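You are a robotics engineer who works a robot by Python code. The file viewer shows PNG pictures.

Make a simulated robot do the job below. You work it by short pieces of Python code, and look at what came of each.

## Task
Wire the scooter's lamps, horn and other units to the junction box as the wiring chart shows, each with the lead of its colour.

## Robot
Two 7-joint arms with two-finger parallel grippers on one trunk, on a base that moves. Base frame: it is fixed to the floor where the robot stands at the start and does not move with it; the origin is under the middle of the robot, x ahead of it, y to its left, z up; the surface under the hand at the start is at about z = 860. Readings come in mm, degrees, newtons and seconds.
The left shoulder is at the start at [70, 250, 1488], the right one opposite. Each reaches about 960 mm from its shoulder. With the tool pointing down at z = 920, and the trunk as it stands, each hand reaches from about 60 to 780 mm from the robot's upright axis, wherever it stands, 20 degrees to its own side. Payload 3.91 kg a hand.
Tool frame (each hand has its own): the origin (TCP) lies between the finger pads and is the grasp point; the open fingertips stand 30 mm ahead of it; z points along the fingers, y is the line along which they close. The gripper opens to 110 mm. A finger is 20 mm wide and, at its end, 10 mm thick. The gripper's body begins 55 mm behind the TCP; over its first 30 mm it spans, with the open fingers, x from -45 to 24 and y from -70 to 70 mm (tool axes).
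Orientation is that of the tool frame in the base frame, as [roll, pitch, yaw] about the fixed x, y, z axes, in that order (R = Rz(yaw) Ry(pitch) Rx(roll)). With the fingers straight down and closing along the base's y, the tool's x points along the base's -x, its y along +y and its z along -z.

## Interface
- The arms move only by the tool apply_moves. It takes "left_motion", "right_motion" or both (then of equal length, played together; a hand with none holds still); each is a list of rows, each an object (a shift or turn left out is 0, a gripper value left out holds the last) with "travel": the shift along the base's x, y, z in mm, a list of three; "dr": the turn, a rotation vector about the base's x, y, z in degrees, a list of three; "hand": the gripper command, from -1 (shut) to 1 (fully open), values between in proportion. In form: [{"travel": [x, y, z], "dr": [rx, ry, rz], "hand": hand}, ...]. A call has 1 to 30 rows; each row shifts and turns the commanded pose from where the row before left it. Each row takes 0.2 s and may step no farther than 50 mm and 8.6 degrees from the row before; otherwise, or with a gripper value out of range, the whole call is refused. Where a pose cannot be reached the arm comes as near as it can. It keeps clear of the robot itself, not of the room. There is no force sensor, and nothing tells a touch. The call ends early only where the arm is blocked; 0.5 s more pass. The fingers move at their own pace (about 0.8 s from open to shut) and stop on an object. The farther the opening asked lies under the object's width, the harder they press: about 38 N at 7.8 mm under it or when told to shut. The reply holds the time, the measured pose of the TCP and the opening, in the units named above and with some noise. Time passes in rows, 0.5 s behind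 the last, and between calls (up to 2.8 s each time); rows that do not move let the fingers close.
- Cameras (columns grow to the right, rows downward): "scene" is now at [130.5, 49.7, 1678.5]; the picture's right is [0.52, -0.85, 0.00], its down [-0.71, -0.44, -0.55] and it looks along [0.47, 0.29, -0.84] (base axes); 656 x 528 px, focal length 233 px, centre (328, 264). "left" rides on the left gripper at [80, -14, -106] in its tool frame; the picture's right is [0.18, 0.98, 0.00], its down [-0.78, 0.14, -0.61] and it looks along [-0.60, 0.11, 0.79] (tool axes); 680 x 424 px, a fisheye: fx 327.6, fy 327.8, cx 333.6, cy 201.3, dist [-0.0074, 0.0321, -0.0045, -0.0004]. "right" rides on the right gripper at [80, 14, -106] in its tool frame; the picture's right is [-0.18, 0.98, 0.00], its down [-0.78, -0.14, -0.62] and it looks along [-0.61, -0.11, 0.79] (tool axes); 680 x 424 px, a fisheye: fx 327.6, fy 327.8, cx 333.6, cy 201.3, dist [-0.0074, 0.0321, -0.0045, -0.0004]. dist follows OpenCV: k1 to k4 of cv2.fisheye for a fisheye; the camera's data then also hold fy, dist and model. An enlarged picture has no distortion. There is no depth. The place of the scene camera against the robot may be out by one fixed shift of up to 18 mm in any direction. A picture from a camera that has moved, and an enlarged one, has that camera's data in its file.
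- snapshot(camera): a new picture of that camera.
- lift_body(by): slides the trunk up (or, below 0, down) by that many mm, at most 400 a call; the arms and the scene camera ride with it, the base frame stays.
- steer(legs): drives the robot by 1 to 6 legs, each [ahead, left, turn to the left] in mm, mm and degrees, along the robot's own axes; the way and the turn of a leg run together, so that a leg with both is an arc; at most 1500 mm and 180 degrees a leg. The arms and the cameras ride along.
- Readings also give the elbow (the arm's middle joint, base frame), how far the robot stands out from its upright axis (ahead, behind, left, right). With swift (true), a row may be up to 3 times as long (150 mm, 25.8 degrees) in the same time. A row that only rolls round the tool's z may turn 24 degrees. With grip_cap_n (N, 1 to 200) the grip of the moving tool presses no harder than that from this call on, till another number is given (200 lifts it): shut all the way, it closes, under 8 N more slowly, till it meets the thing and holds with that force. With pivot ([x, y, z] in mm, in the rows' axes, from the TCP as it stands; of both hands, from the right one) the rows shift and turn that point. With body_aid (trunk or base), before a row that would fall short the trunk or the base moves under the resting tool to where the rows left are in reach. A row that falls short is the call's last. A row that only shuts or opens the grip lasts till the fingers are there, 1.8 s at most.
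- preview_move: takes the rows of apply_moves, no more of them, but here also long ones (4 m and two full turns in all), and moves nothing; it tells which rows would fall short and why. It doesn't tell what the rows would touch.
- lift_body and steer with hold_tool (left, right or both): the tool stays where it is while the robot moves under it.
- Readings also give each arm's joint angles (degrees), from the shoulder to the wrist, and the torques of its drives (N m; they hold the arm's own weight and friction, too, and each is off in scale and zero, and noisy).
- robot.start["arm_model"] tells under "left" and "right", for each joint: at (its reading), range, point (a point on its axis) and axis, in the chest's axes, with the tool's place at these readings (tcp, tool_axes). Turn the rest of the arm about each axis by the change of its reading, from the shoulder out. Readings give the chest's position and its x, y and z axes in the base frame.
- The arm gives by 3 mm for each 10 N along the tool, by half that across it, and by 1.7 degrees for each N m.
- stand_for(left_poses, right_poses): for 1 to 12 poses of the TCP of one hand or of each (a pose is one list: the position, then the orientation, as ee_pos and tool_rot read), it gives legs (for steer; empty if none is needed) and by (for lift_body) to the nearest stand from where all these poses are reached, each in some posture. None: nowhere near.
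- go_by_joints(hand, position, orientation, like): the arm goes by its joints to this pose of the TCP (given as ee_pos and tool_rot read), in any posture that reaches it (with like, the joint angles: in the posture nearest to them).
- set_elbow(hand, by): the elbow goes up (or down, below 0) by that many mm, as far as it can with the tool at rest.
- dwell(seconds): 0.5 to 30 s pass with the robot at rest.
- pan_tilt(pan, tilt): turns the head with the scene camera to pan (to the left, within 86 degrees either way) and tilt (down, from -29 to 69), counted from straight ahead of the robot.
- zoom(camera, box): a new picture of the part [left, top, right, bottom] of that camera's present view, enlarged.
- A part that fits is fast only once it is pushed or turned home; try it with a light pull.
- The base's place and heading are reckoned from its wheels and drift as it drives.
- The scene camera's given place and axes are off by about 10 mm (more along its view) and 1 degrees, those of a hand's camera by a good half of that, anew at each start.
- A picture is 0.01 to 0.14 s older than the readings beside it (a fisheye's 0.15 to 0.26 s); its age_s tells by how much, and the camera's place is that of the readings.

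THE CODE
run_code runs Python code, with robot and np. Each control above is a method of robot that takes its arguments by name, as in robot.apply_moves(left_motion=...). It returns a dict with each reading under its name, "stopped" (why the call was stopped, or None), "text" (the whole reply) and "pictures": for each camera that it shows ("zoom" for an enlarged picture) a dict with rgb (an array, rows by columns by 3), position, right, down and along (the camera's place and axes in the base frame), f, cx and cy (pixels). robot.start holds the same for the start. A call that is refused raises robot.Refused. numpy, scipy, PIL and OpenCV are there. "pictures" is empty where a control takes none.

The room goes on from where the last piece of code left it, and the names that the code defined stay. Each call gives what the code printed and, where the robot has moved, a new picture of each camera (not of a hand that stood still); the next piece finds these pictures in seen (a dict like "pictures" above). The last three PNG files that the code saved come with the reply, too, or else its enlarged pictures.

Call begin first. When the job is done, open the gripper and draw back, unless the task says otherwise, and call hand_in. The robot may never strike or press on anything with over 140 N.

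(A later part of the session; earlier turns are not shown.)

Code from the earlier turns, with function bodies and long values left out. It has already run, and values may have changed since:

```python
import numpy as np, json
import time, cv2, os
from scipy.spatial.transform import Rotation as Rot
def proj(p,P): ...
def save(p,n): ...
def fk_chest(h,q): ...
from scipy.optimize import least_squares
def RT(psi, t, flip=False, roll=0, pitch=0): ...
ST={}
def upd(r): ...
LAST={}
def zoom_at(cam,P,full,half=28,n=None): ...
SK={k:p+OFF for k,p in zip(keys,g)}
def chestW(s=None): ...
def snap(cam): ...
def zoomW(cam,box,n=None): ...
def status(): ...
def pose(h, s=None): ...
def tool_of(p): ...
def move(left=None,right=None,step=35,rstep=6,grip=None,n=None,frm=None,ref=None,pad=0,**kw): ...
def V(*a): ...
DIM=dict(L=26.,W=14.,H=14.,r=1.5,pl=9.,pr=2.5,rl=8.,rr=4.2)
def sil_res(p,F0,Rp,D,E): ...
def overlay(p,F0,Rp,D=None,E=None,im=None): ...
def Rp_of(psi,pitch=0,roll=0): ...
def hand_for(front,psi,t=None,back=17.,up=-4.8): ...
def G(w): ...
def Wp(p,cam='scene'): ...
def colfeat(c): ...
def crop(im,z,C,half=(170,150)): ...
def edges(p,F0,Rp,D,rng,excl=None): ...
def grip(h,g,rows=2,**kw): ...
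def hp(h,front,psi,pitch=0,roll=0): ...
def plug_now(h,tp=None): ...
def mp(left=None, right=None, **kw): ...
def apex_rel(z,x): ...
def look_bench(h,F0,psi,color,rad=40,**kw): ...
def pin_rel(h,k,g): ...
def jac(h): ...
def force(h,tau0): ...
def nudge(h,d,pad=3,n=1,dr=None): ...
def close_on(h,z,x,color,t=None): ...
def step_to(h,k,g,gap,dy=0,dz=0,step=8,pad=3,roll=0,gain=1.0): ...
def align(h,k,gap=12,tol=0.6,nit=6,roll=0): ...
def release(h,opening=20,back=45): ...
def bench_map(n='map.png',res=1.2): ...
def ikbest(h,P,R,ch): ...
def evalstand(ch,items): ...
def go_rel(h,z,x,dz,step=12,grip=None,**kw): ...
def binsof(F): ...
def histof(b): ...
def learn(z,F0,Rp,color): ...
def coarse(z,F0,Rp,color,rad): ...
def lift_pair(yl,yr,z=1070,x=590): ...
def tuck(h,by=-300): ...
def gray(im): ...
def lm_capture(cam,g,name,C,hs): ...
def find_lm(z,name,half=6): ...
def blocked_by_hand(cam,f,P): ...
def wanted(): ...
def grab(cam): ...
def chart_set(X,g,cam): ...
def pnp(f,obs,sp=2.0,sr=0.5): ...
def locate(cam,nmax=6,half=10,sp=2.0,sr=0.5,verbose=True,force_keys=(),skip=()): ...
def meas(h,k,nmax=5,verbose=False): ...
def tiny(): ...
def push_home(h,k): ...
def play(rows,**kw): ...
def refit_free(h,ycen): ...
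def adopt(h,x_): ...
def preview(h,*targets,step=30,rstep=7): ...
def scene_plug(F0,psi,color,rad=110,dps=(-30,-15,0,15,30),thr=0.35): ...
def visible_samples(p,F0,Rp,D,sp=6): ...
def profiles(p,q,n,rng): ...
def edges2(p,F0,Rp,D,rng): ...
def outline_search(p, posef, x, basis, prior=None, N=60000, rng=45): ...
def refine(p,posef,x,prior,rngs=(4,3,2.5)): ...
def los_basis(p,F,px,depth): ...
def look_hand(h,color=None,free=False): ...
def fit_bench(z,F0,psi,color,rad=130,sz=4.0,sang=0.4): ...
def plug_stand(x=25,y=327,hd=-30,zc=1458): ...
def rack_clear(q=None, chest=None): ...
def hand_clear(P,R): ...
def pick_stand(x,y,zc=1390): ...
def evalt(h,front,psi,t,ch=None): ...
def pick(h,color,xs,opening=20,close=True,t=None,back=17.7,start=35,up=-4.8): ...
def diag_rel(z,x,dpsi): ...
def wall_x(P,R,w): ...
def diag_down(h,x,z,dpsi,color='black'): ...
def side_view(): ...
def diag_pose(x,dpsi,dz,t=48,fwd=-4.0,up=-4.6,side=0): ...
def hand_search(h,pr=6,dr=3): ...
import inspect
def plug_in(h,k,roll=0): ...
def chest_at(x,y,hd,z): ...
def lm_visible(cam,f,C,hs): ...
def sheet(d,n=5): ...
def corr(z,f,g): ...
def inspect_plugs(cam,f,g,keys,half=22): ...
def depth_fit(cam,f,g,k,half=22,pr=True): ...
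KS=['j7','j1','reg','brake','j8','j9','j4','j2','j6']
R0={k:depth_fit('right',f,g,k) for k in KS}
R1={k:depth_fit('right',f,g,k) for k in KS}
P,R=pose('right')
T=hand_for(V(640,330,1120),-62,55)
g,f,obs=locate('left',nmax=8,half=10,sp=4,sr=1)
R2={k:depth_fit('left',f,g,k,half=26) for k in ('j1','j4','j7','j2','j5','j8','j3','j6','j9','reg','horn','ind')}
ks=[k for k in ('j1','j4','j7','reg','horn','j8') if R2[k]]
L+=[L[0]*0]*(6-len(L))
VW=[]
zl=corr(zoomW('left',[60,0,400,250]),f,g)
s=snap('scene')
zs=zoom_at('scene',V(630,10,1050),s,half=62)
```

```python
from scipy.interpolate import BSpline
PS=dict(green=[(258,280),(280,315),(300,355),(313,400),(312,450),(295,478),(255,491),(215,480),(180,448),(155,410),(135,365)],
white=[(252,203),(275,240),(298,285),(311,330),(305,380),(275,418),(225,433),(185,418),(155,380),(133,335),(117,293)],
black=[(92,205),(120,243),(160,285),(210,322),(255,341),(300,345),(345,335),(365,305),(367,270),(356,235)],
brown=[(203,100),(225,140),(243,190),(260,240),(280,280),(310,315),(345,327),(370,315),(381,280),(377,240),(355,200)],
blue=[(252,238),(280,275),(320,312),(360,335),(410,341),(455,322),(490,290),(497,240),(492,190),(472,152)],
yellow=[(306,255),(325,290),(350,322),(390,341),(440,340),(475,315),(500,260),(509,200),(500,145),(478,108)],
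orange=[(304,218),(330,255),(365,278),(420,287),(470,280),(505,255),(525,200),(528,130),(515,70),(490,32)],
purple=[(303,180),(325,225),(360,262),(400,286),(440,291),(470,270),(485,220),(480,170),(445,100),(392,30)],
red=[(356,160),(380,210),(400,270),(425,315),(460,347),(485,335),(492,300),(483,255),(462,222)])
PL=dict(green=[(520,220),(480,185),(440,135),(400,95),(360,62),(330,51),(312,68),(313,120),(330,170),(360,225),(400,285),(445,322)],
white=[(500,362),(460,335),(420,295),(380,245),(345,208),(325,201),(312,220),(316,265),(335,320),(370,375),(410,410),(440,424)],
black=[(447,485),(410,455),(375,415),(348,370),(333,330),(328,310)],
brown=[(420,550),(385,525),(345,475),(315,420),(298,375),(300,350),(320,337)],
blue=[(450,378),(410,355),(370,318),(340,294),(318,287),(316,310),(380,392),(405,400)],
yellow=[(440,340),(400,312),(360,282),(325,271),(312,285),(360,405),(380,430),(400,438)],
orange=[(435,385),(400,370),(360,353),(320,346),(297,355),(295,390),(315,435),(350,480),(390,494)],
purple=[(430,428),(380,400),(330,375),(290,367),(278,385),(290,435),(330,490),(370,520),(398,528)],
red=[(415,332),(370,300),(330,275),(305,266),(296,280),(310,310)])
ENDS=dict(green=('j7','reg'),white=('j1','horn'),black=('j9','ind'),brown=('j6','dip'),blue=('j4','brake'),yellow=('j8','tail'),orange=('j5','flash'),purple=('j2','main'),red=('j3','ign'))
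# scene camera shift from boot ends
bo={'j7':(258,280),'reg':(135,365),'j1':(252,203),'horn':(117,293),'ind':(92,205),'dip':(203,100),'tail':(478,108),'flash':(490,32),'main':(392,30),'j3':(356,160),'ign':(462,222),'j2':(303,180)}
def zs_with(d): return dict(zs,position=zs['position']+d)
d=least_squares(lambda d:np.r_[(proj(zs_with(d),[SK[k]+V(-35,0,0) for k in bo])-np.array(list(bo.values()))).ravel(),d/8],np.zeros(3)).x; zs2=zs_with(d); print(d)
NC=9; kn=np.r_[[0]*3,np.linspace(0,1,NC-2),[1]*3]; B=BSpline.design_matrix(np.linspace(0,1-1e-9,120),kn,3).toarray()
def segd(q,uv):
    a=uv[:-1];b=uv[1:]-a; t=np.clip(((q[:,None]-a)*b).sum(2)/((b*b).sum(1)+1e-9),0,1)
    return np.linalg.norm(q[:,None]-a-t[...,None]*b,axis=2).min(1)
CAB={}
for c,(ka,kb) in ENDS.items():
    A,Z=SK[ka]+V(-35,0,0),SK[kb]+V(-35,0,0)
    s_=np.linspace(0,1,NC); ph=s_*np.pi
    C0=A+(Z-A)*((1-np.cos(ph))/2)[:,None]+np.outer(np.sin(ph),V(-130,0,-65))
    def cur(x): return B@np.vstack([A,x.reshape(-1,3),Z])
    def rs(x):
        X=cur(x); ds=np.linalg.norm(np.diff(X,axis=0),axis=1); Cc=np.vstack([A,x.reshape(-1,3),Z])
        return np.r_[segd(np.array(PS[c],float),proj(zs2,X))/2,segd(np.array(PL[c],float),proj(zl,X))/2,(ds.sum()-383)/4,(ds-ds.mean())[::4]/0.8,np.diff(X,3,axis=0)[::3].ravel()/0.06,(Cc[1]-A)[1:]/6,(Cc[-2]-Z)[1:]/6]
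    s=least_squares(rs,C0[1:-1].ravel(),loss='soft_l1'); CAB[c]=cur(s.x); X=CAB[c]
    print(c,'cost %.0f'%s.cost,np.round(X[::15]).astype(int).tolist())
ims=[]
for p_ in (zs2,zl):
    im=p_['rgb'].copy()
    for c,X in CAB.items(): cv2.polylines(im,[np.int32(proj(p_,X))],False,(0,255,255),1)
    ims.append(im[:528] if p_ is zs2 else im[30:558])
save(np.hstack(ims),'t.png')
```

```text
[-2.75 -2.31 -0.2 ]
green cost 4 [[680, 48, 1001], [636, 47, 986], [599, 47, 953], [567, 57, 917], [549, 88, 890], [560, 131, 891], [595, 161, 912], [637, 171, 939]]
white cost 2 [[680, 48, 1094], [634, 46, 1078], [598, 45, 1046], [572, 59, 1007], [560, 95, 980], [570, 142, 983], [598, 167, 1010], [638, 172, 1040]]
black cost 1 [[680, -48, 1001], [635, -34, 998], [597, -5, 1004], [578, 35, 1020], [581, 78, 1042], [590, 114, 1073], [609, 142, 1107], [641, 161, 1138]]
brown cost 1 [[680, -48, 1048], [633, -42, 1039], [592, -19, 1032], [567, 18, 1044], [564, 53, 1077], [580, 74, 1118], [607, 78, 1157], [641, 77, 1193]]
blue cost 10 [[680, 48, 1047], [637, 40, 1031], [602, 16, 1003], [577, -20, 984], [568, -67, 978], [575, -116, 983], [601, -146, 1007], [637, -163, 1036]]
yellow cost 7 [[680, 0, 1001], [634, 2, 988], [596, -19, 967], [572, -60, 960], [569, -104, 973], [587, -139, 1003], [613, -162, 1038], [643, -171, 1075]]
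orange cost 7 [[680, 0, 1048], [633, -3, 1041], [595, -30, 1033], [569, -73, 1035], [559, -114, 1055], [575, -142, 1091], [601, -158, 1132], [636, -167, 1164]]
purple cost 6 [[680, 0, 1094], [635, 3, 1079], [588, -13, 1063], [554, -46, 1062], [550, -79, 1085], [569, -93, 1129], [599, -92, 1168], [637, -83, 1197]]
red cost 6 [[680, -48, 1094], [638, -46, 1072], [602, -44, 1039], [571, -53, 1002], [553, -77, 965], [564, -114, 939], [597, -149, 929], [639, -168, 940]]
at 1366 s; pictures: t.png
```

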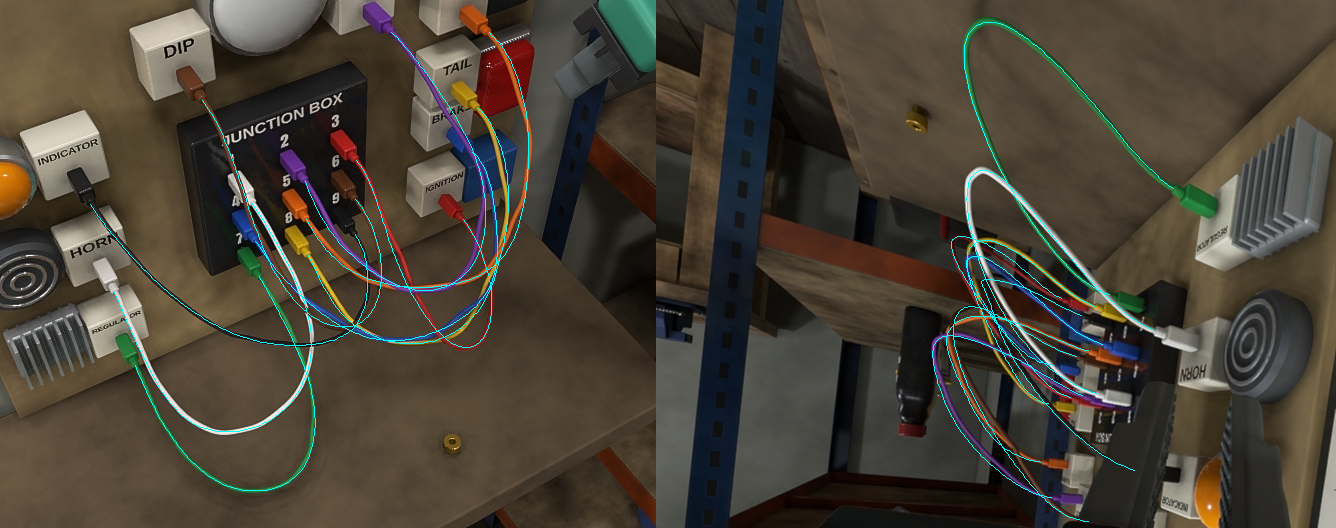

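```python
def sdbox(X,c,h):
    b=np.abs(X-c)-h; return np.linalg.norm(np.maximum(b,0),axis=-1)+np.minimum(b.max(-1),0)
def sdcap(X,a,b,r):
    a,b=V(*a),V(*b); t=np.clip((X-a)@(b-a)/((b-a)@(b-a)),0,1); return np.linalg.norm(X-a-t[...,None]*(b-a),axis=-1)-r
def hand_sd(h,P,R,X,w=20,parts=False):
    Y=(X-P)@R; A=Y.copy(); A[...,1]=np.abs(A[...,1]); cy=-14 if h=='left' else 14
    d=dict(tip=sdbox(A,V(0,w/2+5,15),V(10,5,15)),fing=sdbox(A,V(0,w/2+8.5,-27),V(12,8.5,28)),body=sdbox(Y,V(0,0,-78),V(24,60,23)),top=sdbox(Y,V(-34,0,-80),V(11,28,25)),
      flange=np.maximum(np.hypot(Y[...,0],Y[...,1])-45,np.abs(Y[...,2]+125)-27),wrist=np.linalg.norm(Y-V(0,0,-185),axis=-1)-62,cam=np.linalg.norm(Y-V(90,cy,-120),axis=-1)-29,stalk=sdcap(Y,(85,cy,-130),(35,0,-138),11))
    return d if parts else np.min(list(d.values()),axis=0)
gy,gz=np.meshgrid(np.arange(-265,270,12.),np.arange(915,1290,12.)); FACE=np.c_[np.full(gy.size,714.),gy.ravel(),gz.ravel()]
fins=np.array([[702,y,z] for y in range(200,264,12) for z in range(930,985,12)],float)
bx,by=np.meshgrid(np.arange(450,740,15.),np.arange(-270,420,15.)); BEN=np.c_[bx.ravel(),by.ravel(),np.full(bx.size,861.)]
SMALL=np.array([[613,298,882],[604,298,882],[622,298,882],[613,289,882],[613,307,882],[520,-57,882]],float)
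def plugpts(k): return SK[k]+np.array([[x,y,z] for x in(-2,-14,-26) for y in(-6,6) for z in(-6,6)]+[[-34,0,0]],float)
def rear_pose(k,phi,t,xc=-27.,dr=0.):
    # finger tips' leading corner on the plug axis, just behind the plug's rear face
    R=Rp_of(0,0,phi)@RT(0,t); return SK[k]+V(xc,0,0)+Rp_of(0,0,phi)@V(0,0,dr)-R@V(-10,0,30),R
def grip_pose(k,phi,t,back=20.):
    R=Rp_of(0,0,phi)@RT(0,t); return SK[k]+Rp_of(0,0,phi)@V(-back,0,-4.5)-R@V(10,0,30),R
def score(h,k,P,R,w=18,verbose=False):
    hard=min(hand_sd(h,P,R,np.vstack([plugpts(j) for j in SK if j!=k]),w).min(),hand_sd(h,P,R,np.vstack([FACE,fins]),w).min()+4,hand_sd(h,P,R,np.vstack([BEN,SMALL]),w).min()-4,hand_clear(P,R)-10)
    cost=0; txt=[]
    for c,X in CAB.items():
        s=np.linspace(0,383,len(X)); s=np.minimum(s,383-s); d=hand_sd(h,P,R,X,w,parts=True); nm=list(d); D=np.array(list(d.values()))-2.3
        if k in ENDS[c]: D[0,np.linalg.norm(X-SK[k],axis=1)<70]=9
        pen=np.maximum(-D.min(0),0); v=pen/((s+15)/60)**2; i=v.argmax(); cost+=v[i]
        if pen.max()>0: txt.append('%s:%s %.0f@%.0f(max %.0f)'%(c,nm[D[:,i].argmin()],pen[i],s[i],pen.max()))
    return hard,cost,txt
for h,k in(('left','j7'),('left','j1'),('left','reg'),('right','brake')):
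    out=[]
    for phi in range(-150,151,10):
        for t in range(20,91,10):
            P,R=rear_pose(k,phi,t); hd,co,tx=score(h,k,P,R)
            if hd>4: out.append((co,phi,t,hd,tx))
    out.sort(key=lambda o:o[0]); print(k)
    for o in out[:9]: print('   cost %.1f phi %d t %d hard %.0f'%o[:4],o[4])
tiny()
```

```text
j7
   cost 1.5 phi -70 t 50 hard 22 ['black:body 15@171(max 15)']
   cost 1.7 phi -60 t 50 hard 20 ['white:body 1@154(max 1)', 'black:flange 10@138(max 14)']
   cost 2.5 phi -60 t 40 hard 17 ['black:flange 14@129(max 14)']
   cost 3.1 phi -50 t 50 hard 19 ['white:body 2@90(max 2)', 'black:flange 15@132(max 15)', 'brown:body 1@183(max 1)']
   cost 3.2 phi -70 t 60 hard 22 ['green:fing 1@35(max 1)', 'white:flange 5@187(max 5)', 'black:body 20@190(max 20)']
   cost 3.5 phi -60 t 60 hard 21 ['white:body 6@100(max 6)', 'black:body 19@190(max 19)', 'brown:body 3@183(max 3)']
   cost 3.7 phi -120 t 50 hard 10 ['green:fing 1@35(max 1)', 'white:flange 21@148(max 22)']
   cost 3.9 phi -110 t 40 hard 20 ['white:flange 22@129(max 24)']
   cost 4.1 phi -80 t 50 hard 22 ['white:flange 12@119(max 13)', 'black:body 16@164(max 16)']
j1
   cost 0.0 phi 30 t 20 hard 12 []
   cost 0.0 phi 30 t 30 hard 16 []
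   cost 0.0 phi 40 t 30 hard 13 []
   cost 0.0 phi 40 t 40 hard 17 []
   cost 0.0 phi 40 t 50 hard 21 []
   cost 0.0 phi 50 t 50 hard 21 []
   cost 0.2 phi 50 t 40 hard 17 ['purple:wrist 1@109(max 1)']
   cost 0.2 phi 30 t 40 hard 19 ['brown:body 1@87(max 1)']
   cost 1.5 phi 30 t 50 hard 21 ['brown:body 5@97(max 5)']
reg
   cost 0.0 phi -90 t 20 hard 11 []
   cost 0.0 phi -90 t 30 hard 12 []
   cost 0.0 phi -90 t 40 hard 12 []
   cost 0.0 phi -80 t 20 hard 14 []
   cost 0.0 phi -80 t 30 hard 29 []
   cost 0.0 phi -80 t 40 hard 29 []
   cost 0.0 phi -70 t 20 hard 14 []
   cost 0.0 phi -70 t 30 hard 28 []
   cost 0.0 phi -70 t 40 hard 30 []
brake
   cost 0.0 phi 100 t 60 hard 9 []
   cost 0.0 phi 110 t 60 hard 14 []
   cost 0.0 phi 130 t 50 hard 7 []
   cost 0.0 phi 140 t 50 hard 18 []
   cost 0.0 phi 150 t 50 hard 5 []
   cost 0.0 phi 90 t 60 hard 8 ['yellow:fing 0@48(max 0)']
   cost 0.2 phi 120 t 60 hard 21 ['blue:fing 0@35(max 0)']
   cost 0.7 phi -80 t 90 hard 28 ['yellow:body 3@113(max 3)']
   cost 1.6 phi 10 t 80 hard 30 ['blue:fing 0@51(max 0)', 'yellow:fing 0@93(max 0)', 'orange:body 10@158(max 10)']
at 1366 s; pictures: t.png
```

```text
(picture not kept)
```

```python
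def arm_pts(h,q,ch):
    c,C=ch; P,R,pts,_=fk_chest(h,q); return [C@x+c for x in(pts[1],pts[3],pts[5])]
def evalpose(h,P,R,ch=None):
    ch=ch or chestW(); _,mg,e,q=ikbest(h,P,R,ch); S_,E,Wr=arm_pts(h,q,ch)
    return 'err %.0f margin %.0f q %s el %s wr %s'%(e,-mg,np.round(q).astype(int),np.round(E).astype(int),np.round(Wr).astype(int))
def pathscore(h,k,P,R,D,L=150,w=16):
    D=D/np.linalg.norm(D); hs=[];cs=[];worst=[]
    for s in np.arange(0,L+1,10):
        hd,co,tx=score(h,k,P+D*s,R,w); hs.append(hd); cs.append(co)
        if co>=max(cs): worst=(s,tx)
    return min(hs),max(cs),cs[-1],worst
for h,k,opts in(('left','reg',[(-70,40),(-60,40),(-50,40),(-50,50),(-40,50)]),('left','j7',[(-70,50),(-60,50),(-60,45),(-60,40),(-50,50)]),('left','j1',[(30,30),(30,40),(40,40),(20,30),(20,40)]),('right','j1',[(30,40),(40,40),(40,50)]),('right','brake',[(10,80),(25,70),(25,60),(25,50),(35,60),(40,70)])):
    for phi,t in opts:
        P,R=rear_pose(k,phi,t,-29)
        hd,co,tx=score(h,k,P,R,16)
        print(h,k,phi,t,'hard %.0f cost %.1f'%(hd,co),tx,evalpose(h,P,R))
        print('      path',pathscore(h,k,P,R,-R[:,2]))
```

```text
left reg -70 40 hard 32 cost 0.0 [] err 0 margin 45 q [  3  22 -25  88  -9  -8 108] el [ 315  605 1079] wr [ 541  320 1009]
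      path (np.float64(31.839871398954323), np.float64(0.0), np.float64(0.0), (np.int64(150), []))
left reg -60 40 hard 30 cost 0.0 [] err 0 margin 38 q [  1  15 -17  92  12 -21  74] el [ 287  576 1066] wr [ 541  309 1034]
      path (np.float64(30.065526839394987), np.float64(0.0), np.float64(0.0), (np.int64(150), []))
left reg -50 40 hard 28 cost 0.0 [] err 0 margin 35 q [  2  12 -15  94   7 -32  68] el [ 280  555 1061] wr [ 541  293 1057]
      path (np.float64(28.325662432323586), np.float64(0.0), np.float64(0.0), (np.int64(150), []))
left reg -50 50 hard 28 cost 1.6 ['white:body 5@90(max 5)'] err 0 margin 27 q [ -1   4 -11  93 -14 -27  78] el [ 239  517 1053] wr [ 516  272 1039]
      path (np.float64(28.330702429670474), np.float64(1.5756860398257717), np.float64(0.0), (np.int64(0), ['white:body 5@90(max 5)']))
left reg -40 50 hard 27 cost 3.1 ['white:body 8@84(max 10)'] err 0 margin 28 q [  1   5 -14  94 -19 -36  75] el [ 250  514 1054] wr [ 516  256 1055]
      path (np.float64(26.775921761481747), np.float64(3.1242871463473847), np.float64(0.0), (np.int64(0), ['white:body 8@84(max 10)']))
left j7 -70 50 hard 23 cost 1.8 ['white:body 1@167(max 1)', 'black:body 16@171(max 16)'] err 0 margin 13 q [  6 -10  -8  83 -15 -13  81] el [ 233  411 1063] wr [ 516  172 1045]
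      path (np.float64(23.23274116387379), np.float64(4.509171813495578), np.float64(0.0), (np.int64(30), ['white:body 14@129(max 14)', 'black:body 14@145(max 14)']))
left j7 -60 50 hard 22 cost 1.8 ['white:body 2@158(max 2)', 'black:body 16@177(max 16)'] err 0 margin 21 q [ 32  23 -65  85 -34 -47 151] el [ 463  522 1139] wr [ 516  163 1066]
      path (np.float64(22.120182953827204), np.float64(3.2994400803383837), np.float64(0.0), (np.int64(20), ['white:body 3@109(max 3)', 'black:body 22@161(max 22)']))
left j7 -60 45 hard 21 cost 2.0 ['black:flange 12@132(max 13)'] err 0 margin 22 q [ 34  26 -67  86 -28 -43 150] el [ 475  533 1151] wr [ 528  175 1073]
      path (np.float64(20.650789684480706), np.float64(5.052862522243421), np.float64(0.0), (np.int64(20), ['white:body 7@100(max 7)', 'black:body 24@151(max 24)']))
left j7 -60 40 hard 19 cost 2.3 ['black:flange 13@129(max 13)'] err 0 margin 26 q [ 34  28 -67  87 -23 -37 146] el [ 482  544 1158] wr [ 541  186 1080]
      path (np.float64(19.305901317080085), np.float64(7.410184601023921), np.float64(0.0), (np.int64(30), ['white:body 11@90(max 11)', 'black:body 23@135(max 23)']))
left j7 -50 50 hard 21 cost 2.8 ['white:body 1@93(max 1)', 'black:flange 13@132(max 15)', 'brown:body 3@183(max 3)'] err 0 margin 25 q [ 42  25 -78  86 -21 -56 147] el [ 507  508 1180] wr [ 516  150 1085]
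      path (np.float64(21.32100207610705), np.float64(2.9962153227692827), np.float64(0.0), (np.int64(20), ['black:body 23@164(max 23)', 'brown:body 5@180(max 5)']))
left j1 30 30 hard 18 cost 0.0 [] err 0 margin 7 q [  69    4  -87   62   39 -108   77] el [ 543  323 1312] wr [ 572  -42 1252]
      path (np.float64(17.892341221601566), np.float64(0.0), np.float64(0.0), (np.int64(150), []))
left j1 30 40 hard 21 cost 0.0 [] err 0 margin 10 q [  39  -11  -34   67  -36 -105   42] el [ 394  301 1157] wr [ 542  -31 1232]
      path (np.float64(20.595662680396206), np.float64(0.0), np.float64(0.0), (np.int64(150), []))
left j1 40 40 hard 18 cost 0.0 [] err 0 margin 7 q [  41  -12  -36   60  -40 -108   38] el [ 397  285 1171] wr [ 542  -53 1216]
      path (np.float64(18.498701773418393), np.float64(0.0), np.float64(0.0), (np.int64(150), []))
left j1 20 30 hard 21 cost 3.2 ['brown:body 6@68(max 6)'] err 0 margin 11 q [  66    9  -81   70   35 -104   81] el [ 552  356 1296] wr [ 572  -13 1265]
      path (np.float64(21.014791377864718), np.float64(3.2199791037976326), np.float64(0.0), (np.int64(0), ['brown:body 6@68(max 6)']))
left j1 20 40 hard 24 cost 3.5 ['brown:body 8@77(max 8)'] err 0 margin 13 q [  36  -10  -31   74  -34 -101   45] el [ 385  315 1143] wr [ 542   -5 1244]
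      path (np.float64(23.929250458968603), np.float64(3.472751060215532), np.float64(0.0), (np.int64(0), ['brown:body 8@77(max 8)']))
right j1 30 40 hard 21 cost 0.0 [] err 0 margin 39 q [ 55  16 -69  77  62 -43  33] el [ 198 -170 1234] wr [ 542  -31 1231]
      path (np.float64(20.595662680396206), np.float64(0.0), np.float64(0.0), (np.int64(150), []))
right j1 40 40 hard 18 cost 0.0 [] err 0 margin 38 q [ 51  15 -63  74  72 -42  25] el [ 187 -160 1213] wr [ 542  -54 1215]
      path (np.float64(18.498701773418393), np.float64(0.0), np.float64(0.0), (np.int64(150), []))
right j1 40 50 hard 23 cost 0.0 [] err 0 margin 43 q [ 63  20 -88  79  59 -18  55] el [ 197 -205 1278] wr [ 516  -36 1194]
      path (np.float64(22.58334812714888), np.float64(0.0), np.float64(0.0), (np.int64(150), []))
right brake 10 80 hard 32 cost 2.7 ['blue:fing 1@51(max 1)', 'yellow:fing 1@93(max 1)', 'orange:body 11@158(max 11)'] err 0 margin 31 q [ 29   8 -21  62  84 -18 -59] el [ 119  -73 1112] wr [ 473 -175 1073]
      path (np.float64(31.989700716520453), np.float64(3.2976377696176478), np.float64(0.0), (np.int64(20), ['blue:fing 1@51(max 1)', 'yellow:fing 1@93(max 1)', 'orange:body 17@164(max 17)']))
right brake 25 70 hard 32 cost 4.6 ['yellow:fing 3@58(max 3)', 'orange:body 17@135(max 17)'] err 0 margin 50 q [ 53  27 -77  62  -5   2  93] el [ 135 -218 1234] wr [ 482 -198 1104]
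      path (np.float64(32.21441932883995), np.float64(4.630024366237581), np.float64(0.0), (np.int64(10), ['yellow:fing 3@58(max 3)', 'orange:body 17@135(max 17)']))
right brake 25 60 hard 32 cost 7.8 ['yellow:fing 5@48(max 5)', 'orange:body 17@116(max 17)'] err 0 margin 45 q [  68   27 -102   62    2    5  105] el [ 171 -242 1311] wr [ 496 -212 1135]
      path (np.float64(28.18335054759217), np.float64(7.832169311496811), np.float64(0.0), (np.int64(10), ['yellow:fing 5@48(max 5)', 'orange:body 17@116(max 17)']))
right brake 25 50 hard 31 cost 12.5 ['yellow:fing 7@42(max 7)', 'orange:body 14@93(max 16)'] err 0 margin 48 q [ 55  25 -67  59  91 -30  -8] el [ 155 -214 1244] wr [ 516 -226 1164]
      path (np.float64(10.683745020559002), np.float64(12.501573498404746), np.float64(0.0), (np.int64(0), ['yellow:fing 7@42(max 7)', 'orange:body 14@93(max 16)']))
right brake 35 60 hard 32 cost 8.7 ['yellow:fing 8@51(max 8)', 'orange:body 11@129(max 11)'] err 0 margin 48 q [ 66  27 -99  58   3  12 111] el [ 169 -238 1300] wr [ 496 -227 1127]
      path (np.float64(6.889549855821315), np.float64(8.651242803603662), np.float64(0.0), (np.int64(0), ['yellow:fing 8@51(max 8)', 'orange:body 11@129(max 11)']))
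right brake 40 70 hard 32 cost 6.5 ['yellow:fing 7@58(max 7)', 'orange:body 11@142(max 11)'] err 0 margin 49 q [ 53  26 -77  59   3  10  99] el [ 138 -217 1234] wr [ 482 -212 1095]
      path (np.float64(31.99603148001042), np.float64(6.505235215766887), np.float64(0.0), (np.int64(10), ['yellow:fing 7@58(max 7)', 'orange:body 11@142(max 11)']))
at 1366 s; pictures: none, as the robot has not moved
```

```python
YC=dict(left=0.06,right=-0.5)
def rp(h,k,phi,t,xc,off=0.):
    P,R=rear_pose(k,phi,t,xc); return P-R[:,1]*YC[h]-R[:,2]*off,R
def checkpath(h,k,*T,w=18):
    P0,R0=pose(h); worst=(0,[]); hmin=99
    for P,R in T:
        rv_=Rot.from_matrix(R@R0.T).as_rotvec()
        for s in np.linspace(0,1,12):
            hd,co,tx=score(h,k,P0+(P-P0)*s,Rot.from_rotvec(rv_*s).as_matrix()@R0,w); hmin=min(hmin,hd)
            if co>worst[0]: worst=(co,tx)
        P0,R0=P,R
    print('path hard %.0f worst %.1f'%(hmin,worst[0]),worst[1],'|',preview(h,*T)[:200])
tiny()
T0=rp('left','reg',-60,40,-30,170); T1=rp('left','reg',-60,40,-30,35)
checkpath('left','reg',T0,T1)
move(left=T0,step=25,grip={'left':G(16)}); move(left=T1,step=20,pad=4); status()
g,f,obs=locate('left',nmax=7,half=10,sp=4,sr=1)
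r=depth_fit('left',f,g,'reg',half=36)
if r: save(r[2],'t.png')
```

```text
path hard 44 worst 0.0 [] | every row is in reach
left P [636.  207.3 975.5] rpy [-113.8   18.7 -144. ] w 16.0 q [ -5. -10.  10.  99.  37. -36.  18.] el [ 170.  453. 1058.]
right P [ 520.6 -131.3 1274.5] rpy [ 180.    32.  -170.3] w 11.8 q [  42.   13.  -18.  104.   38. -105.   -6.] el [ 160. -142. 1170.]
chest [  34.  320. 1450.] t 1372.4 stopped None rack 143
left pnp ['d4', 'jbL'] d [-0.77 -0.41 -0.92  0.35 -0.08 -0.28] res [0. 0.] failed ['hornR', 'd7', 'jbR', 'd3', 'd5', 'd2', 'd1']
reg   dx 2.81 side [ 0.18 -0.33] ypr [-0.2 -0.8  0.8] n 97 in 0.34
at 1372 s; pictures: scene, left, t.png
```

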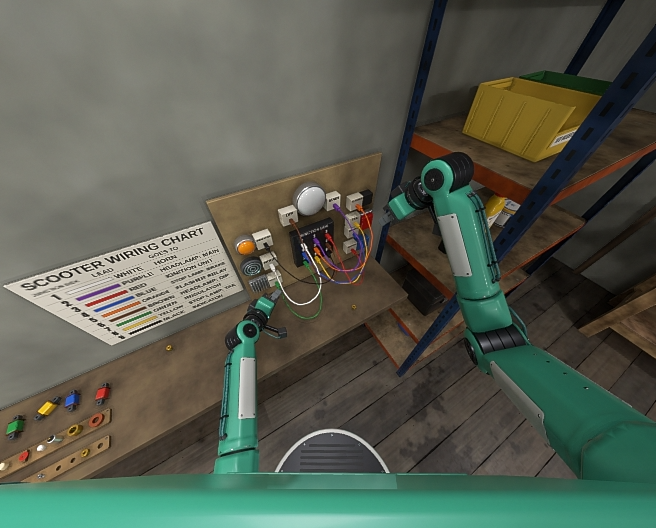

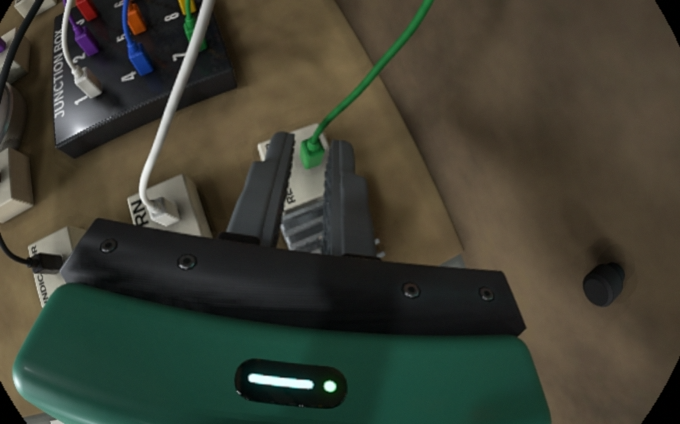

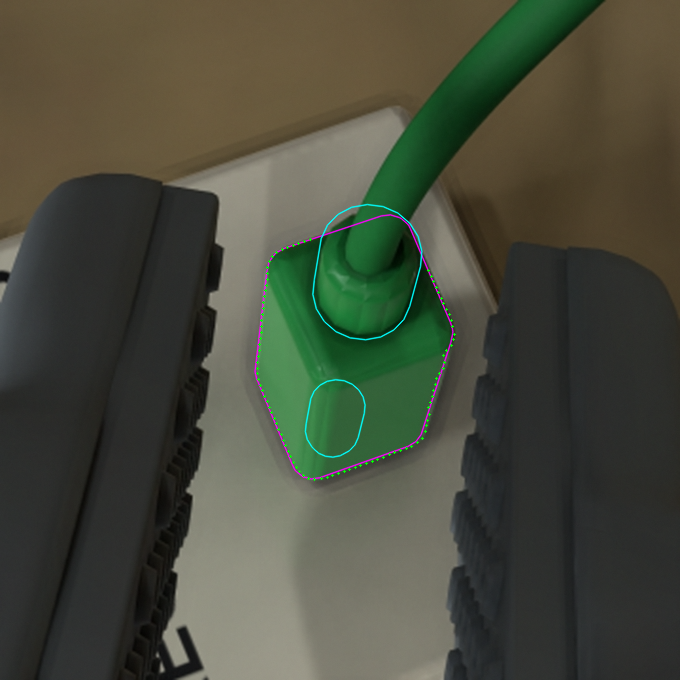

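```python
GAP=dict(reg=-1.1,j7=-2.2,j1=-1.55,brake=-1.3); ROLL=dict(reg=2.0,j7=2.5,j1=0,brake=25)
def see_plug(h,k,d0=None,sig=2.0,rngs=(22,14,8,5,4)):
    f=snap(h); F=SK[k]+V(GAP[k],0,0); x=np.r_[np.zeros(3) if d0 is None else d0,0,0,0]
    z=zoom_at(h,F+x[:3]+V(-13,0,0),f,half=40); pf=lambda x:(F+x[:3],Rp_of(x[3],x[4],ROLL[k]+x[5]))
    for rng in rngs:
        E=edges(z,*pf(x),DIM,rng); wt=1/np.sqrt(1+(sil_res(z,*pf(x),DIM,E)/max(rng/4,1))**2)
        x=least_squares(lambda d:np.r_[sil_res(z,*pf(d),DIM,E)*wt,d[:3]/sig,d[3:5]/0.3,d[5]/2],x).x
    res=np.abs(sil_res(z,*pf(x),DIM,E)); tP,tR=tool_of(z)
    cor=tP+tR@V(-10,YC[h],30)-(F+x[:3]); mid=tR.T@(F+x[:3]+V(-29,0,0)-tP)
    print(h,k,'d',np.round(x,2),'n %d in %.2f'%(len(res),(res<1.5).mean()),'corner-front',np.round(cor,1),'boot in tool',np.round(mid-V(0,YC[h],0),1))
    LAST['sp']=((res<1.5).mean(),cor,mid)
    return x[:3],z,overlay(z,*pf(x),E=E)
def go_boot(h,k,phi,t,d,z,off,xc=-28.5,dr=0,step=8):
    P,R=rp(h,k,phi,t,xc+GAP[k],off); P=P+d+Rp_of(0,0,phi)@V(0,0,dr)
    return move(**{h:(P,R)},frm={h:tool_of(z)},step=step,pad=3)
d,z,im0=see_plug('left','reg')
for off in (15,0,0):
    go_boot('left','reg',-60,40,d,z,off,dr=-1.5); d,z,im=see_plug('left','reg',d)
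    if LAST['sp'][0]<0.6: break
save(np.hstack([im0,im]),'t.png')
```

```text
left reg d [ 4.34  1.54  0.61 -0.32 -0.21  0.31] n 97 in 0.69 corner-front [-55.7  21.7  13.7] boot in tool [-14.    1.   66.8]
left reg d [ 3.3   0.71  0.86 -0.   -0.09 -0.11] n 104 in 0.65 corner-front [-38.8   9.    5.4] boot in tool [-10.7   0.2  44.3]
left reg d [12.08 -2.43 -1.46 -0.08  0.39 -0.73] n 47 in 0.64 corner-front [-35.    4.1  -0.7] boot in tool [-12.5  -2.7  36.3]
left reg d [11.59 -3.33 -1.98  0.67  1.32  0.06] n 70 in 0.71 corner-front [-28.7  -0.5  -0. ] boot in tool [-10.    0.2  29.5]
at 1376 s; pictures: scene, left, t.png
```

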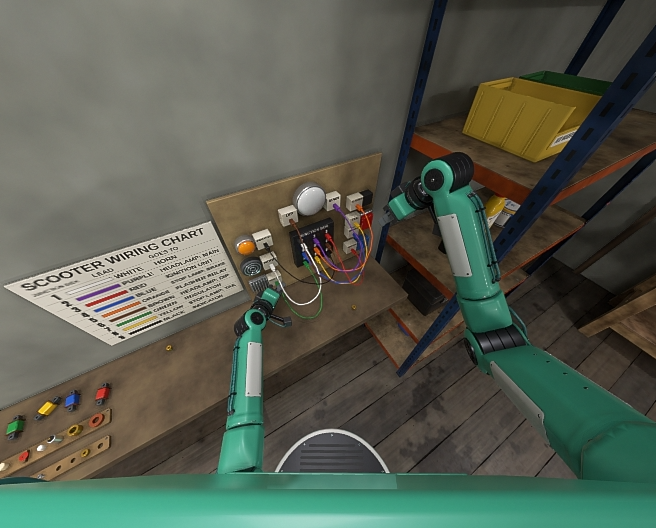

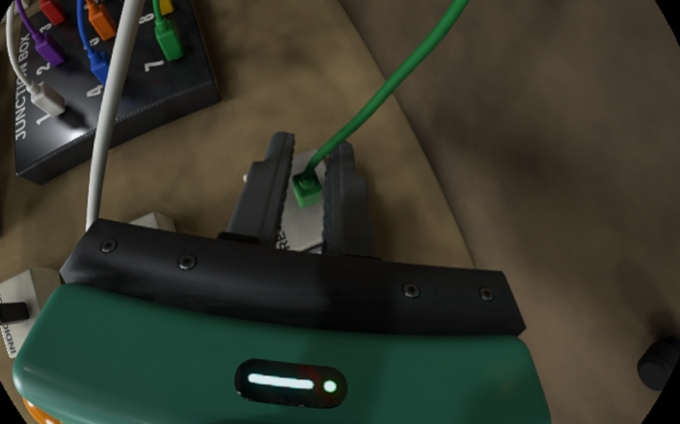

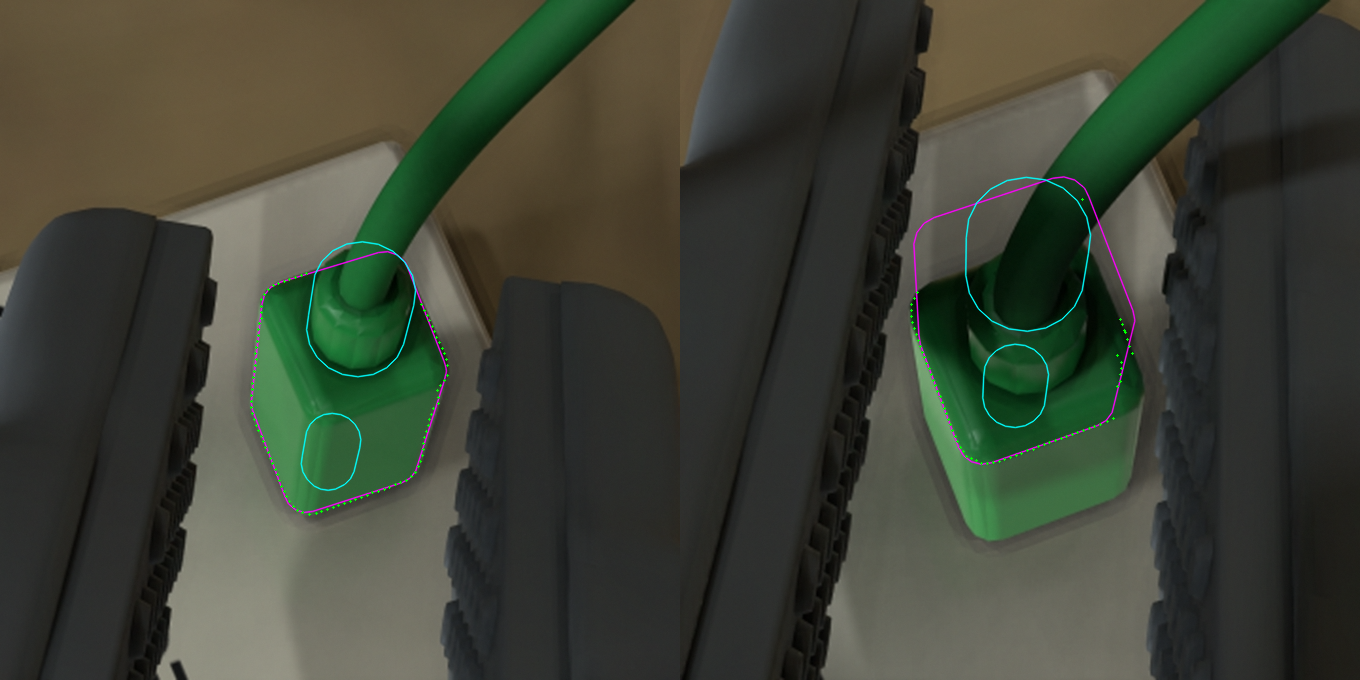

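```python
P,R=pose('left'); print(P)
Pt,Rt=rp('left','reg',-60,40,-29.6,0); Pt=Pt+V(2,0.7,0.8)+Rp_of(0,0,-60)@V(0,0,-1.5); print(Pt)
move(left=(Pt,Rt),step=4,pad=3)
d,z,im=see_plug('left','reg',V(3,0.7,0.8),rngs=(10,7,5,4))
gr,fr,obs=locate('right',nmax=6,half=10,sp=4,sr=1); zr=corr(zoom_at('right',SK['reg']+V(-22,0,0),gr,half=36),fr,gr)
s=snap('scene'); z1=zoom_at('scene',SK['reg']+V(-25,0,0),s,half=20)
save(np.hstack([im[60:620,60:620],cv2.resize(np.ascontiguousarray(zr['rgb'][::-1,::-1]),(560,560)),cv2.resize(z1['rgb'],(560,560))]),'t.png')
```

```text
[669.37 178.89 961.51]
[660.22 184.02 963.56]
left reg d [ 6.62  1.22  0.84 -0.03  0.61  1.8 ] n 82 in 0.56 corner-front [-32.9  -0.5   0.7] boot in tool [-13.1   0.9  32.5]
right pnp ['tailL', 'dipR', 'd2', 'indL', 'd7', 'regL'] d [-1.68  0.67 -0.01 -0.14  0.04 -0.17] res [0.03 0.12 0.14 0.1  0.04 0.03] failed ['ignL', 'ignR', 'd9']
at 1381 s; pictures: scene, left, t.png
```

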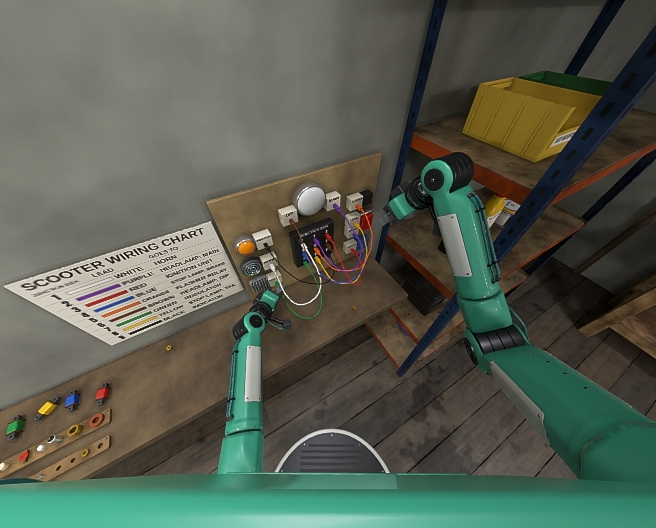

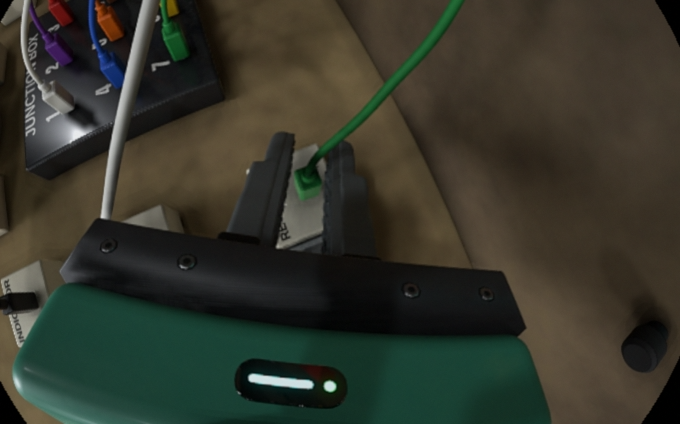

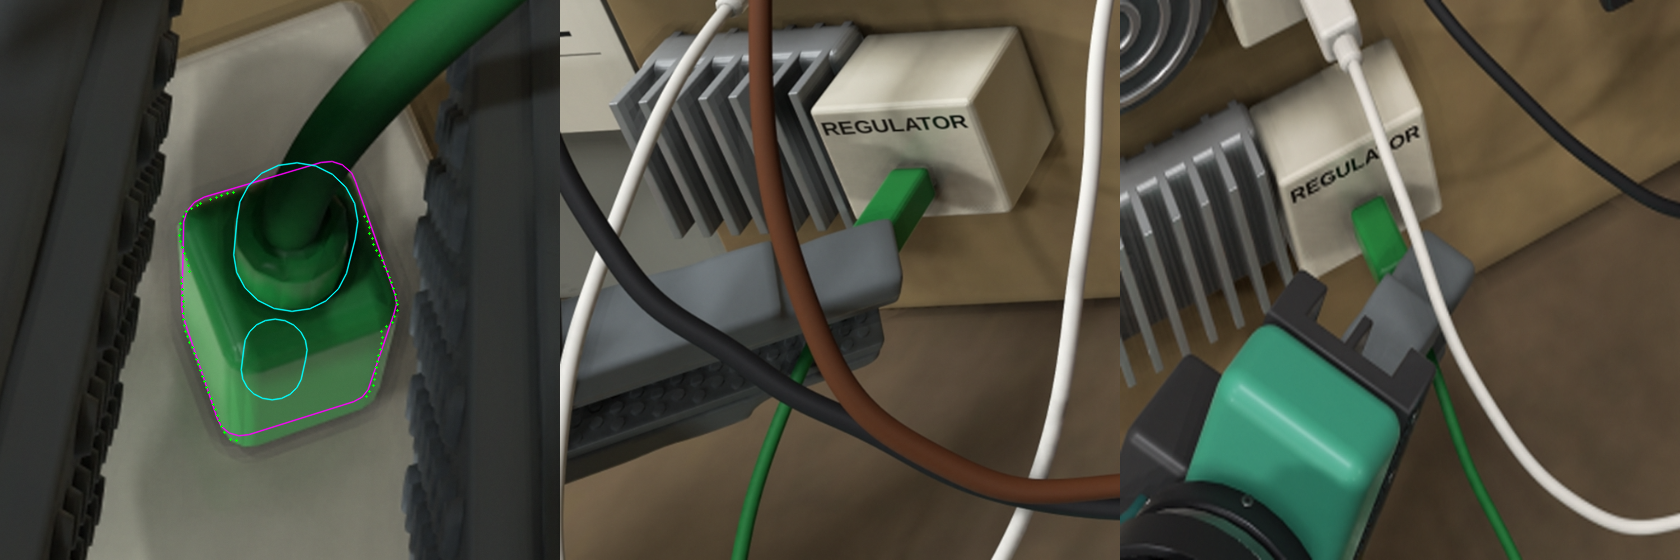

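```python
def draw_fingers(z,h,im=None,d=V(0,0,0)):
    im=z['rgb'].copy() if im is None else im; P,R=pose(h); w=ST[h+'_gripper_width']/2
    for sg in(-1,1):
        C=np.array([[x,YC[h]+sg*y,zz] for x in(-10,10) for y in(w,w+10) for zz in(0,30)])@R.T+P+d; uv=proj(z,C)
        for a in range(8):
            for b in(1,2,4):
                if not a&b: cv2.line(im,tuple(np.int32(uv[a])),tuple(np.int32(uv[a|b])),(255,255,0),1)
    return im
zr=corr(zoom_at('right',SK['reg']+V(-26,0,0),gr,half=24),fr,gr)
im=draw_fingers(zr,'left',overlay(zr,SK['reg']+V(GAP['reg'],0,0),Rp_of(0)))
P,R=pose('left'); print('raw corner - front',P+R@V(-10,0,30)-SK['reg']-V(GAP['reg'],0,0))
o=proj(zr,[SK['reg']+V(-26,0,0),SK['reg']+V(-25,0,0),SK['reg']+V(-26,1,0),SK['reg']+V(-26,0,1)]); print('px per mm (flipped)',-(o[1:]-o[0]))
save(np.ascontiguousarray(im[::-1,::-1]),'t.png')
```

```text
raw corner - front [-26.35   0.81  -0.34]
px per mm (flipped) [[ 3.57 -5.6 ]
 [-5.8   0.29]
 [-1.87 -4.31]]
at 1381 s; pictures: t.png
```

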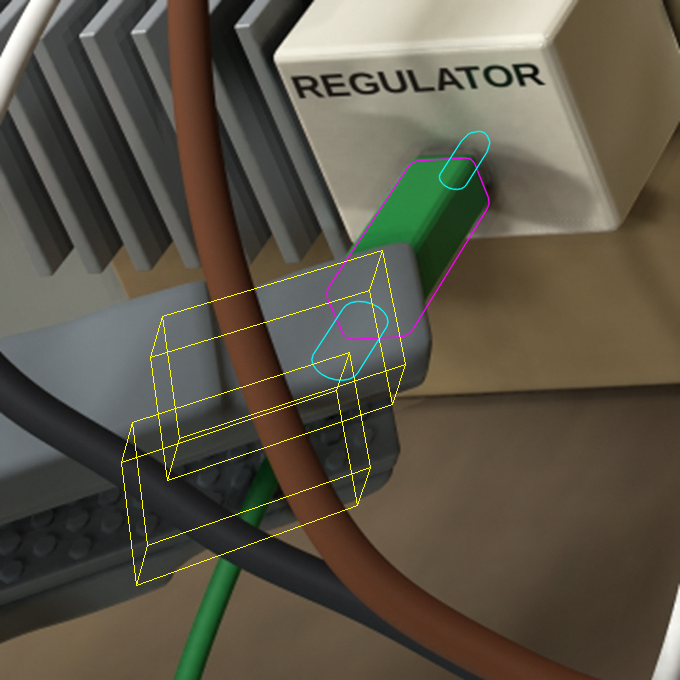

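```python
def see_plug(h,k,d0,sig=(0.15,2,2),rngs=(10,7,5,4)):
    f=snap(h); F=SK[k]+V(GAP[k],0,0); x=np.r_[d0,0,0,0]
    z=zoom_at(h,F+x[:3]+V(-13,0,0),f,half=40); pf=lambda x:(F+x[:3],Rp_of(x[3],x[4],ROLL[k]+x[5]))
    x,bs=outline_search(z,pf,x,[np.r_[0,1.2,0,0,0,0],np.r_[0,0,1.2,0,0,0]],N=6000)
    for rng in rngs:
        E=edges(z,*pf(x),DIM,rng); wt=1/np.sqrt(1+(sil_res(z,*pf(x),DIM,E)/max(rng/3,1))**2)
        x=least_squares(lambda d:np.r_[sil_res(z,*pf(d),DIM,E)*wt*0.3,(d[:3]-d0)/V(*sig),d[3:5]/0.3,d[5]/2],x).x
    res=np.abs(sil_res(z,*pf(x),DIM,E)); tP,tR=tool_of(z)
    cor=tP+tR@V(-10,YC[h],30)-(F+x[:3]); mid=tR.T@(F+x[:3]+V(-30,0,0)-tP)
    print(h,k,'d',np.round(x,2),'n %d in %.2f'%(len(res),(res<2.5).mean()),'corner-front',np.round(cor,1),'boot in tool',np.round(mid-V(0,YC[h],0),1))
    LAST['sp']=((res<2.5).mean(),cor,mid)
    return x[:3],z,overlay(z,*pf(x),E=E)
d,z,im0=see_plug('left','reg',V(-3.2,2.8,2.1))
go_boot('left','reg',-60,40,d,z,0,dr=-1.5,step=4)
d,z,im=see_plug('left','reg',d)
zr=corr(zoom_at('right',SK['reg']+V(-26,0,0),gr,half=24),fr,gr)
im2=draw_fingers(zr,'left',overlay(zr,SK['reg']+V(GAP['reg'],0,0),Rp_of(0)),-d)
save(np.hstack([im0[100:600,130:550],im[100:600,130:550],im2[::-1,::-1][100:600,130:550]]),'t.png')
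```

```text
left reg d [-3.18  3.81  2.03 -0.26  0.01 -0.03] n 82 in 0.76 corner-front [-23.1  -3.1  -0.4] boot in tool [-6.6  1.2 23.3]
left reg d [-3.16  4.04  1.68 -0.19  0.02  0.03] n 79 in 0.81 corner-front [-29.3  -0.6  -0.4] boot in tool [-9.9 -0.  28.9]
at 1382 s; pictures: scene, left, t.png
```

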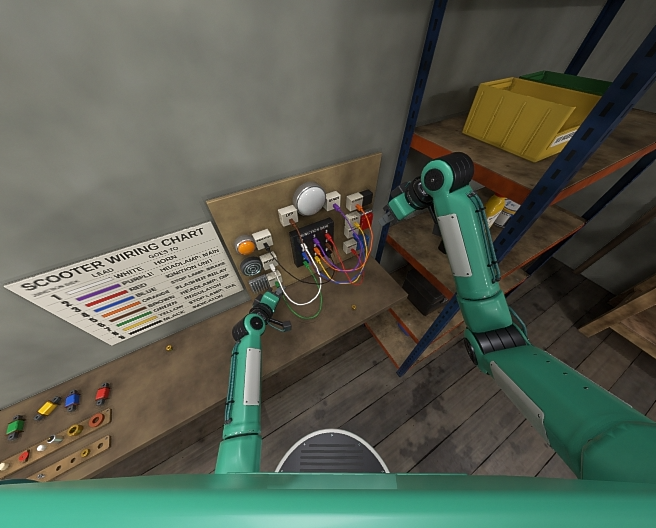

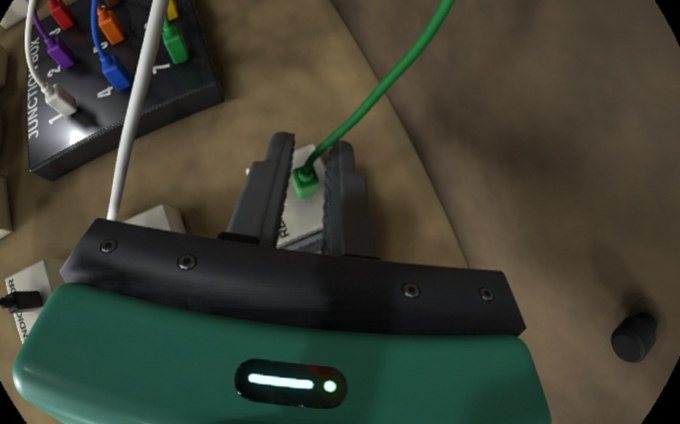

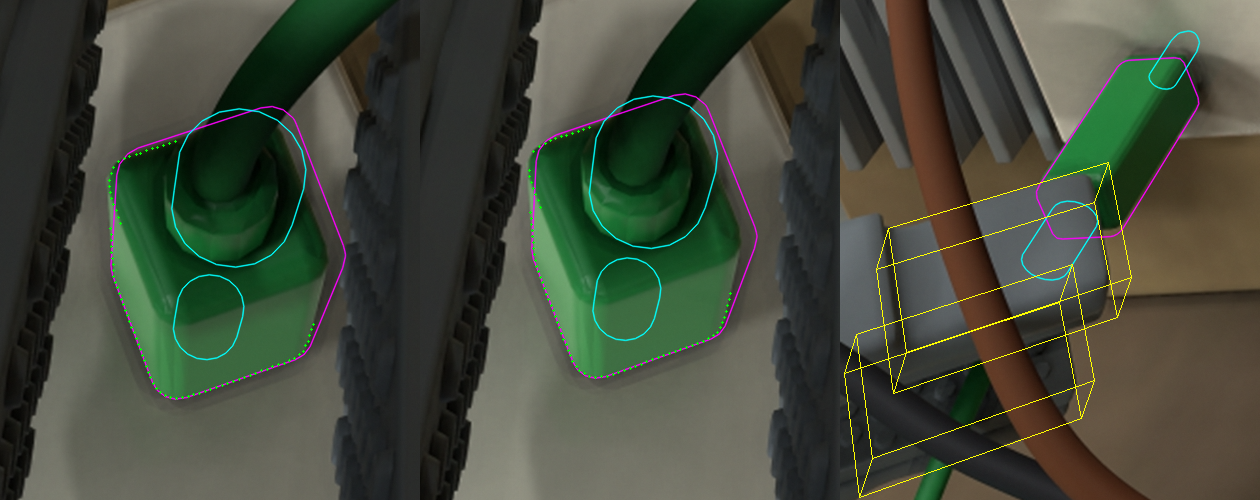

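```python
def rgap(k):
    gr,fr,obs=locate('right',nmax=5,half=10,sp=4,sr=1,verbose=False); r=depth_fit('right',fr,gr,k); return r
r0=rgap('reg')
upd(robot.apply_moves(left_motion=[{'hand':-1},{},{},{}],grip_cap_n=12)); print(ST['left_gripper_width'])
f=snap('left'); z=zoom_at('left',SK['reg']+d+V(-20,0,0),f,half=40)
gr,fr,obs=locate('right',nmax=5,half=10,sp=4,sr=1,verbose=False); zr=corr(zoom_at('right',SK['reg']+V(-26,0,0),gr,half=24),fr,gr)
save(np.hstack([z['rgb'],overlay(zr,SK['reg']+V(GAP['reg'],0,0),Rp_of(0))[::-1,::-1]]),'t.png')
```

```text
reg   dx -0.56 side [0.12 0.1 ] ypr [-0.4  0.4  0.6] n 71 in 0.55
5.6
at 1385 s; pictures: scene, left, t.png
```

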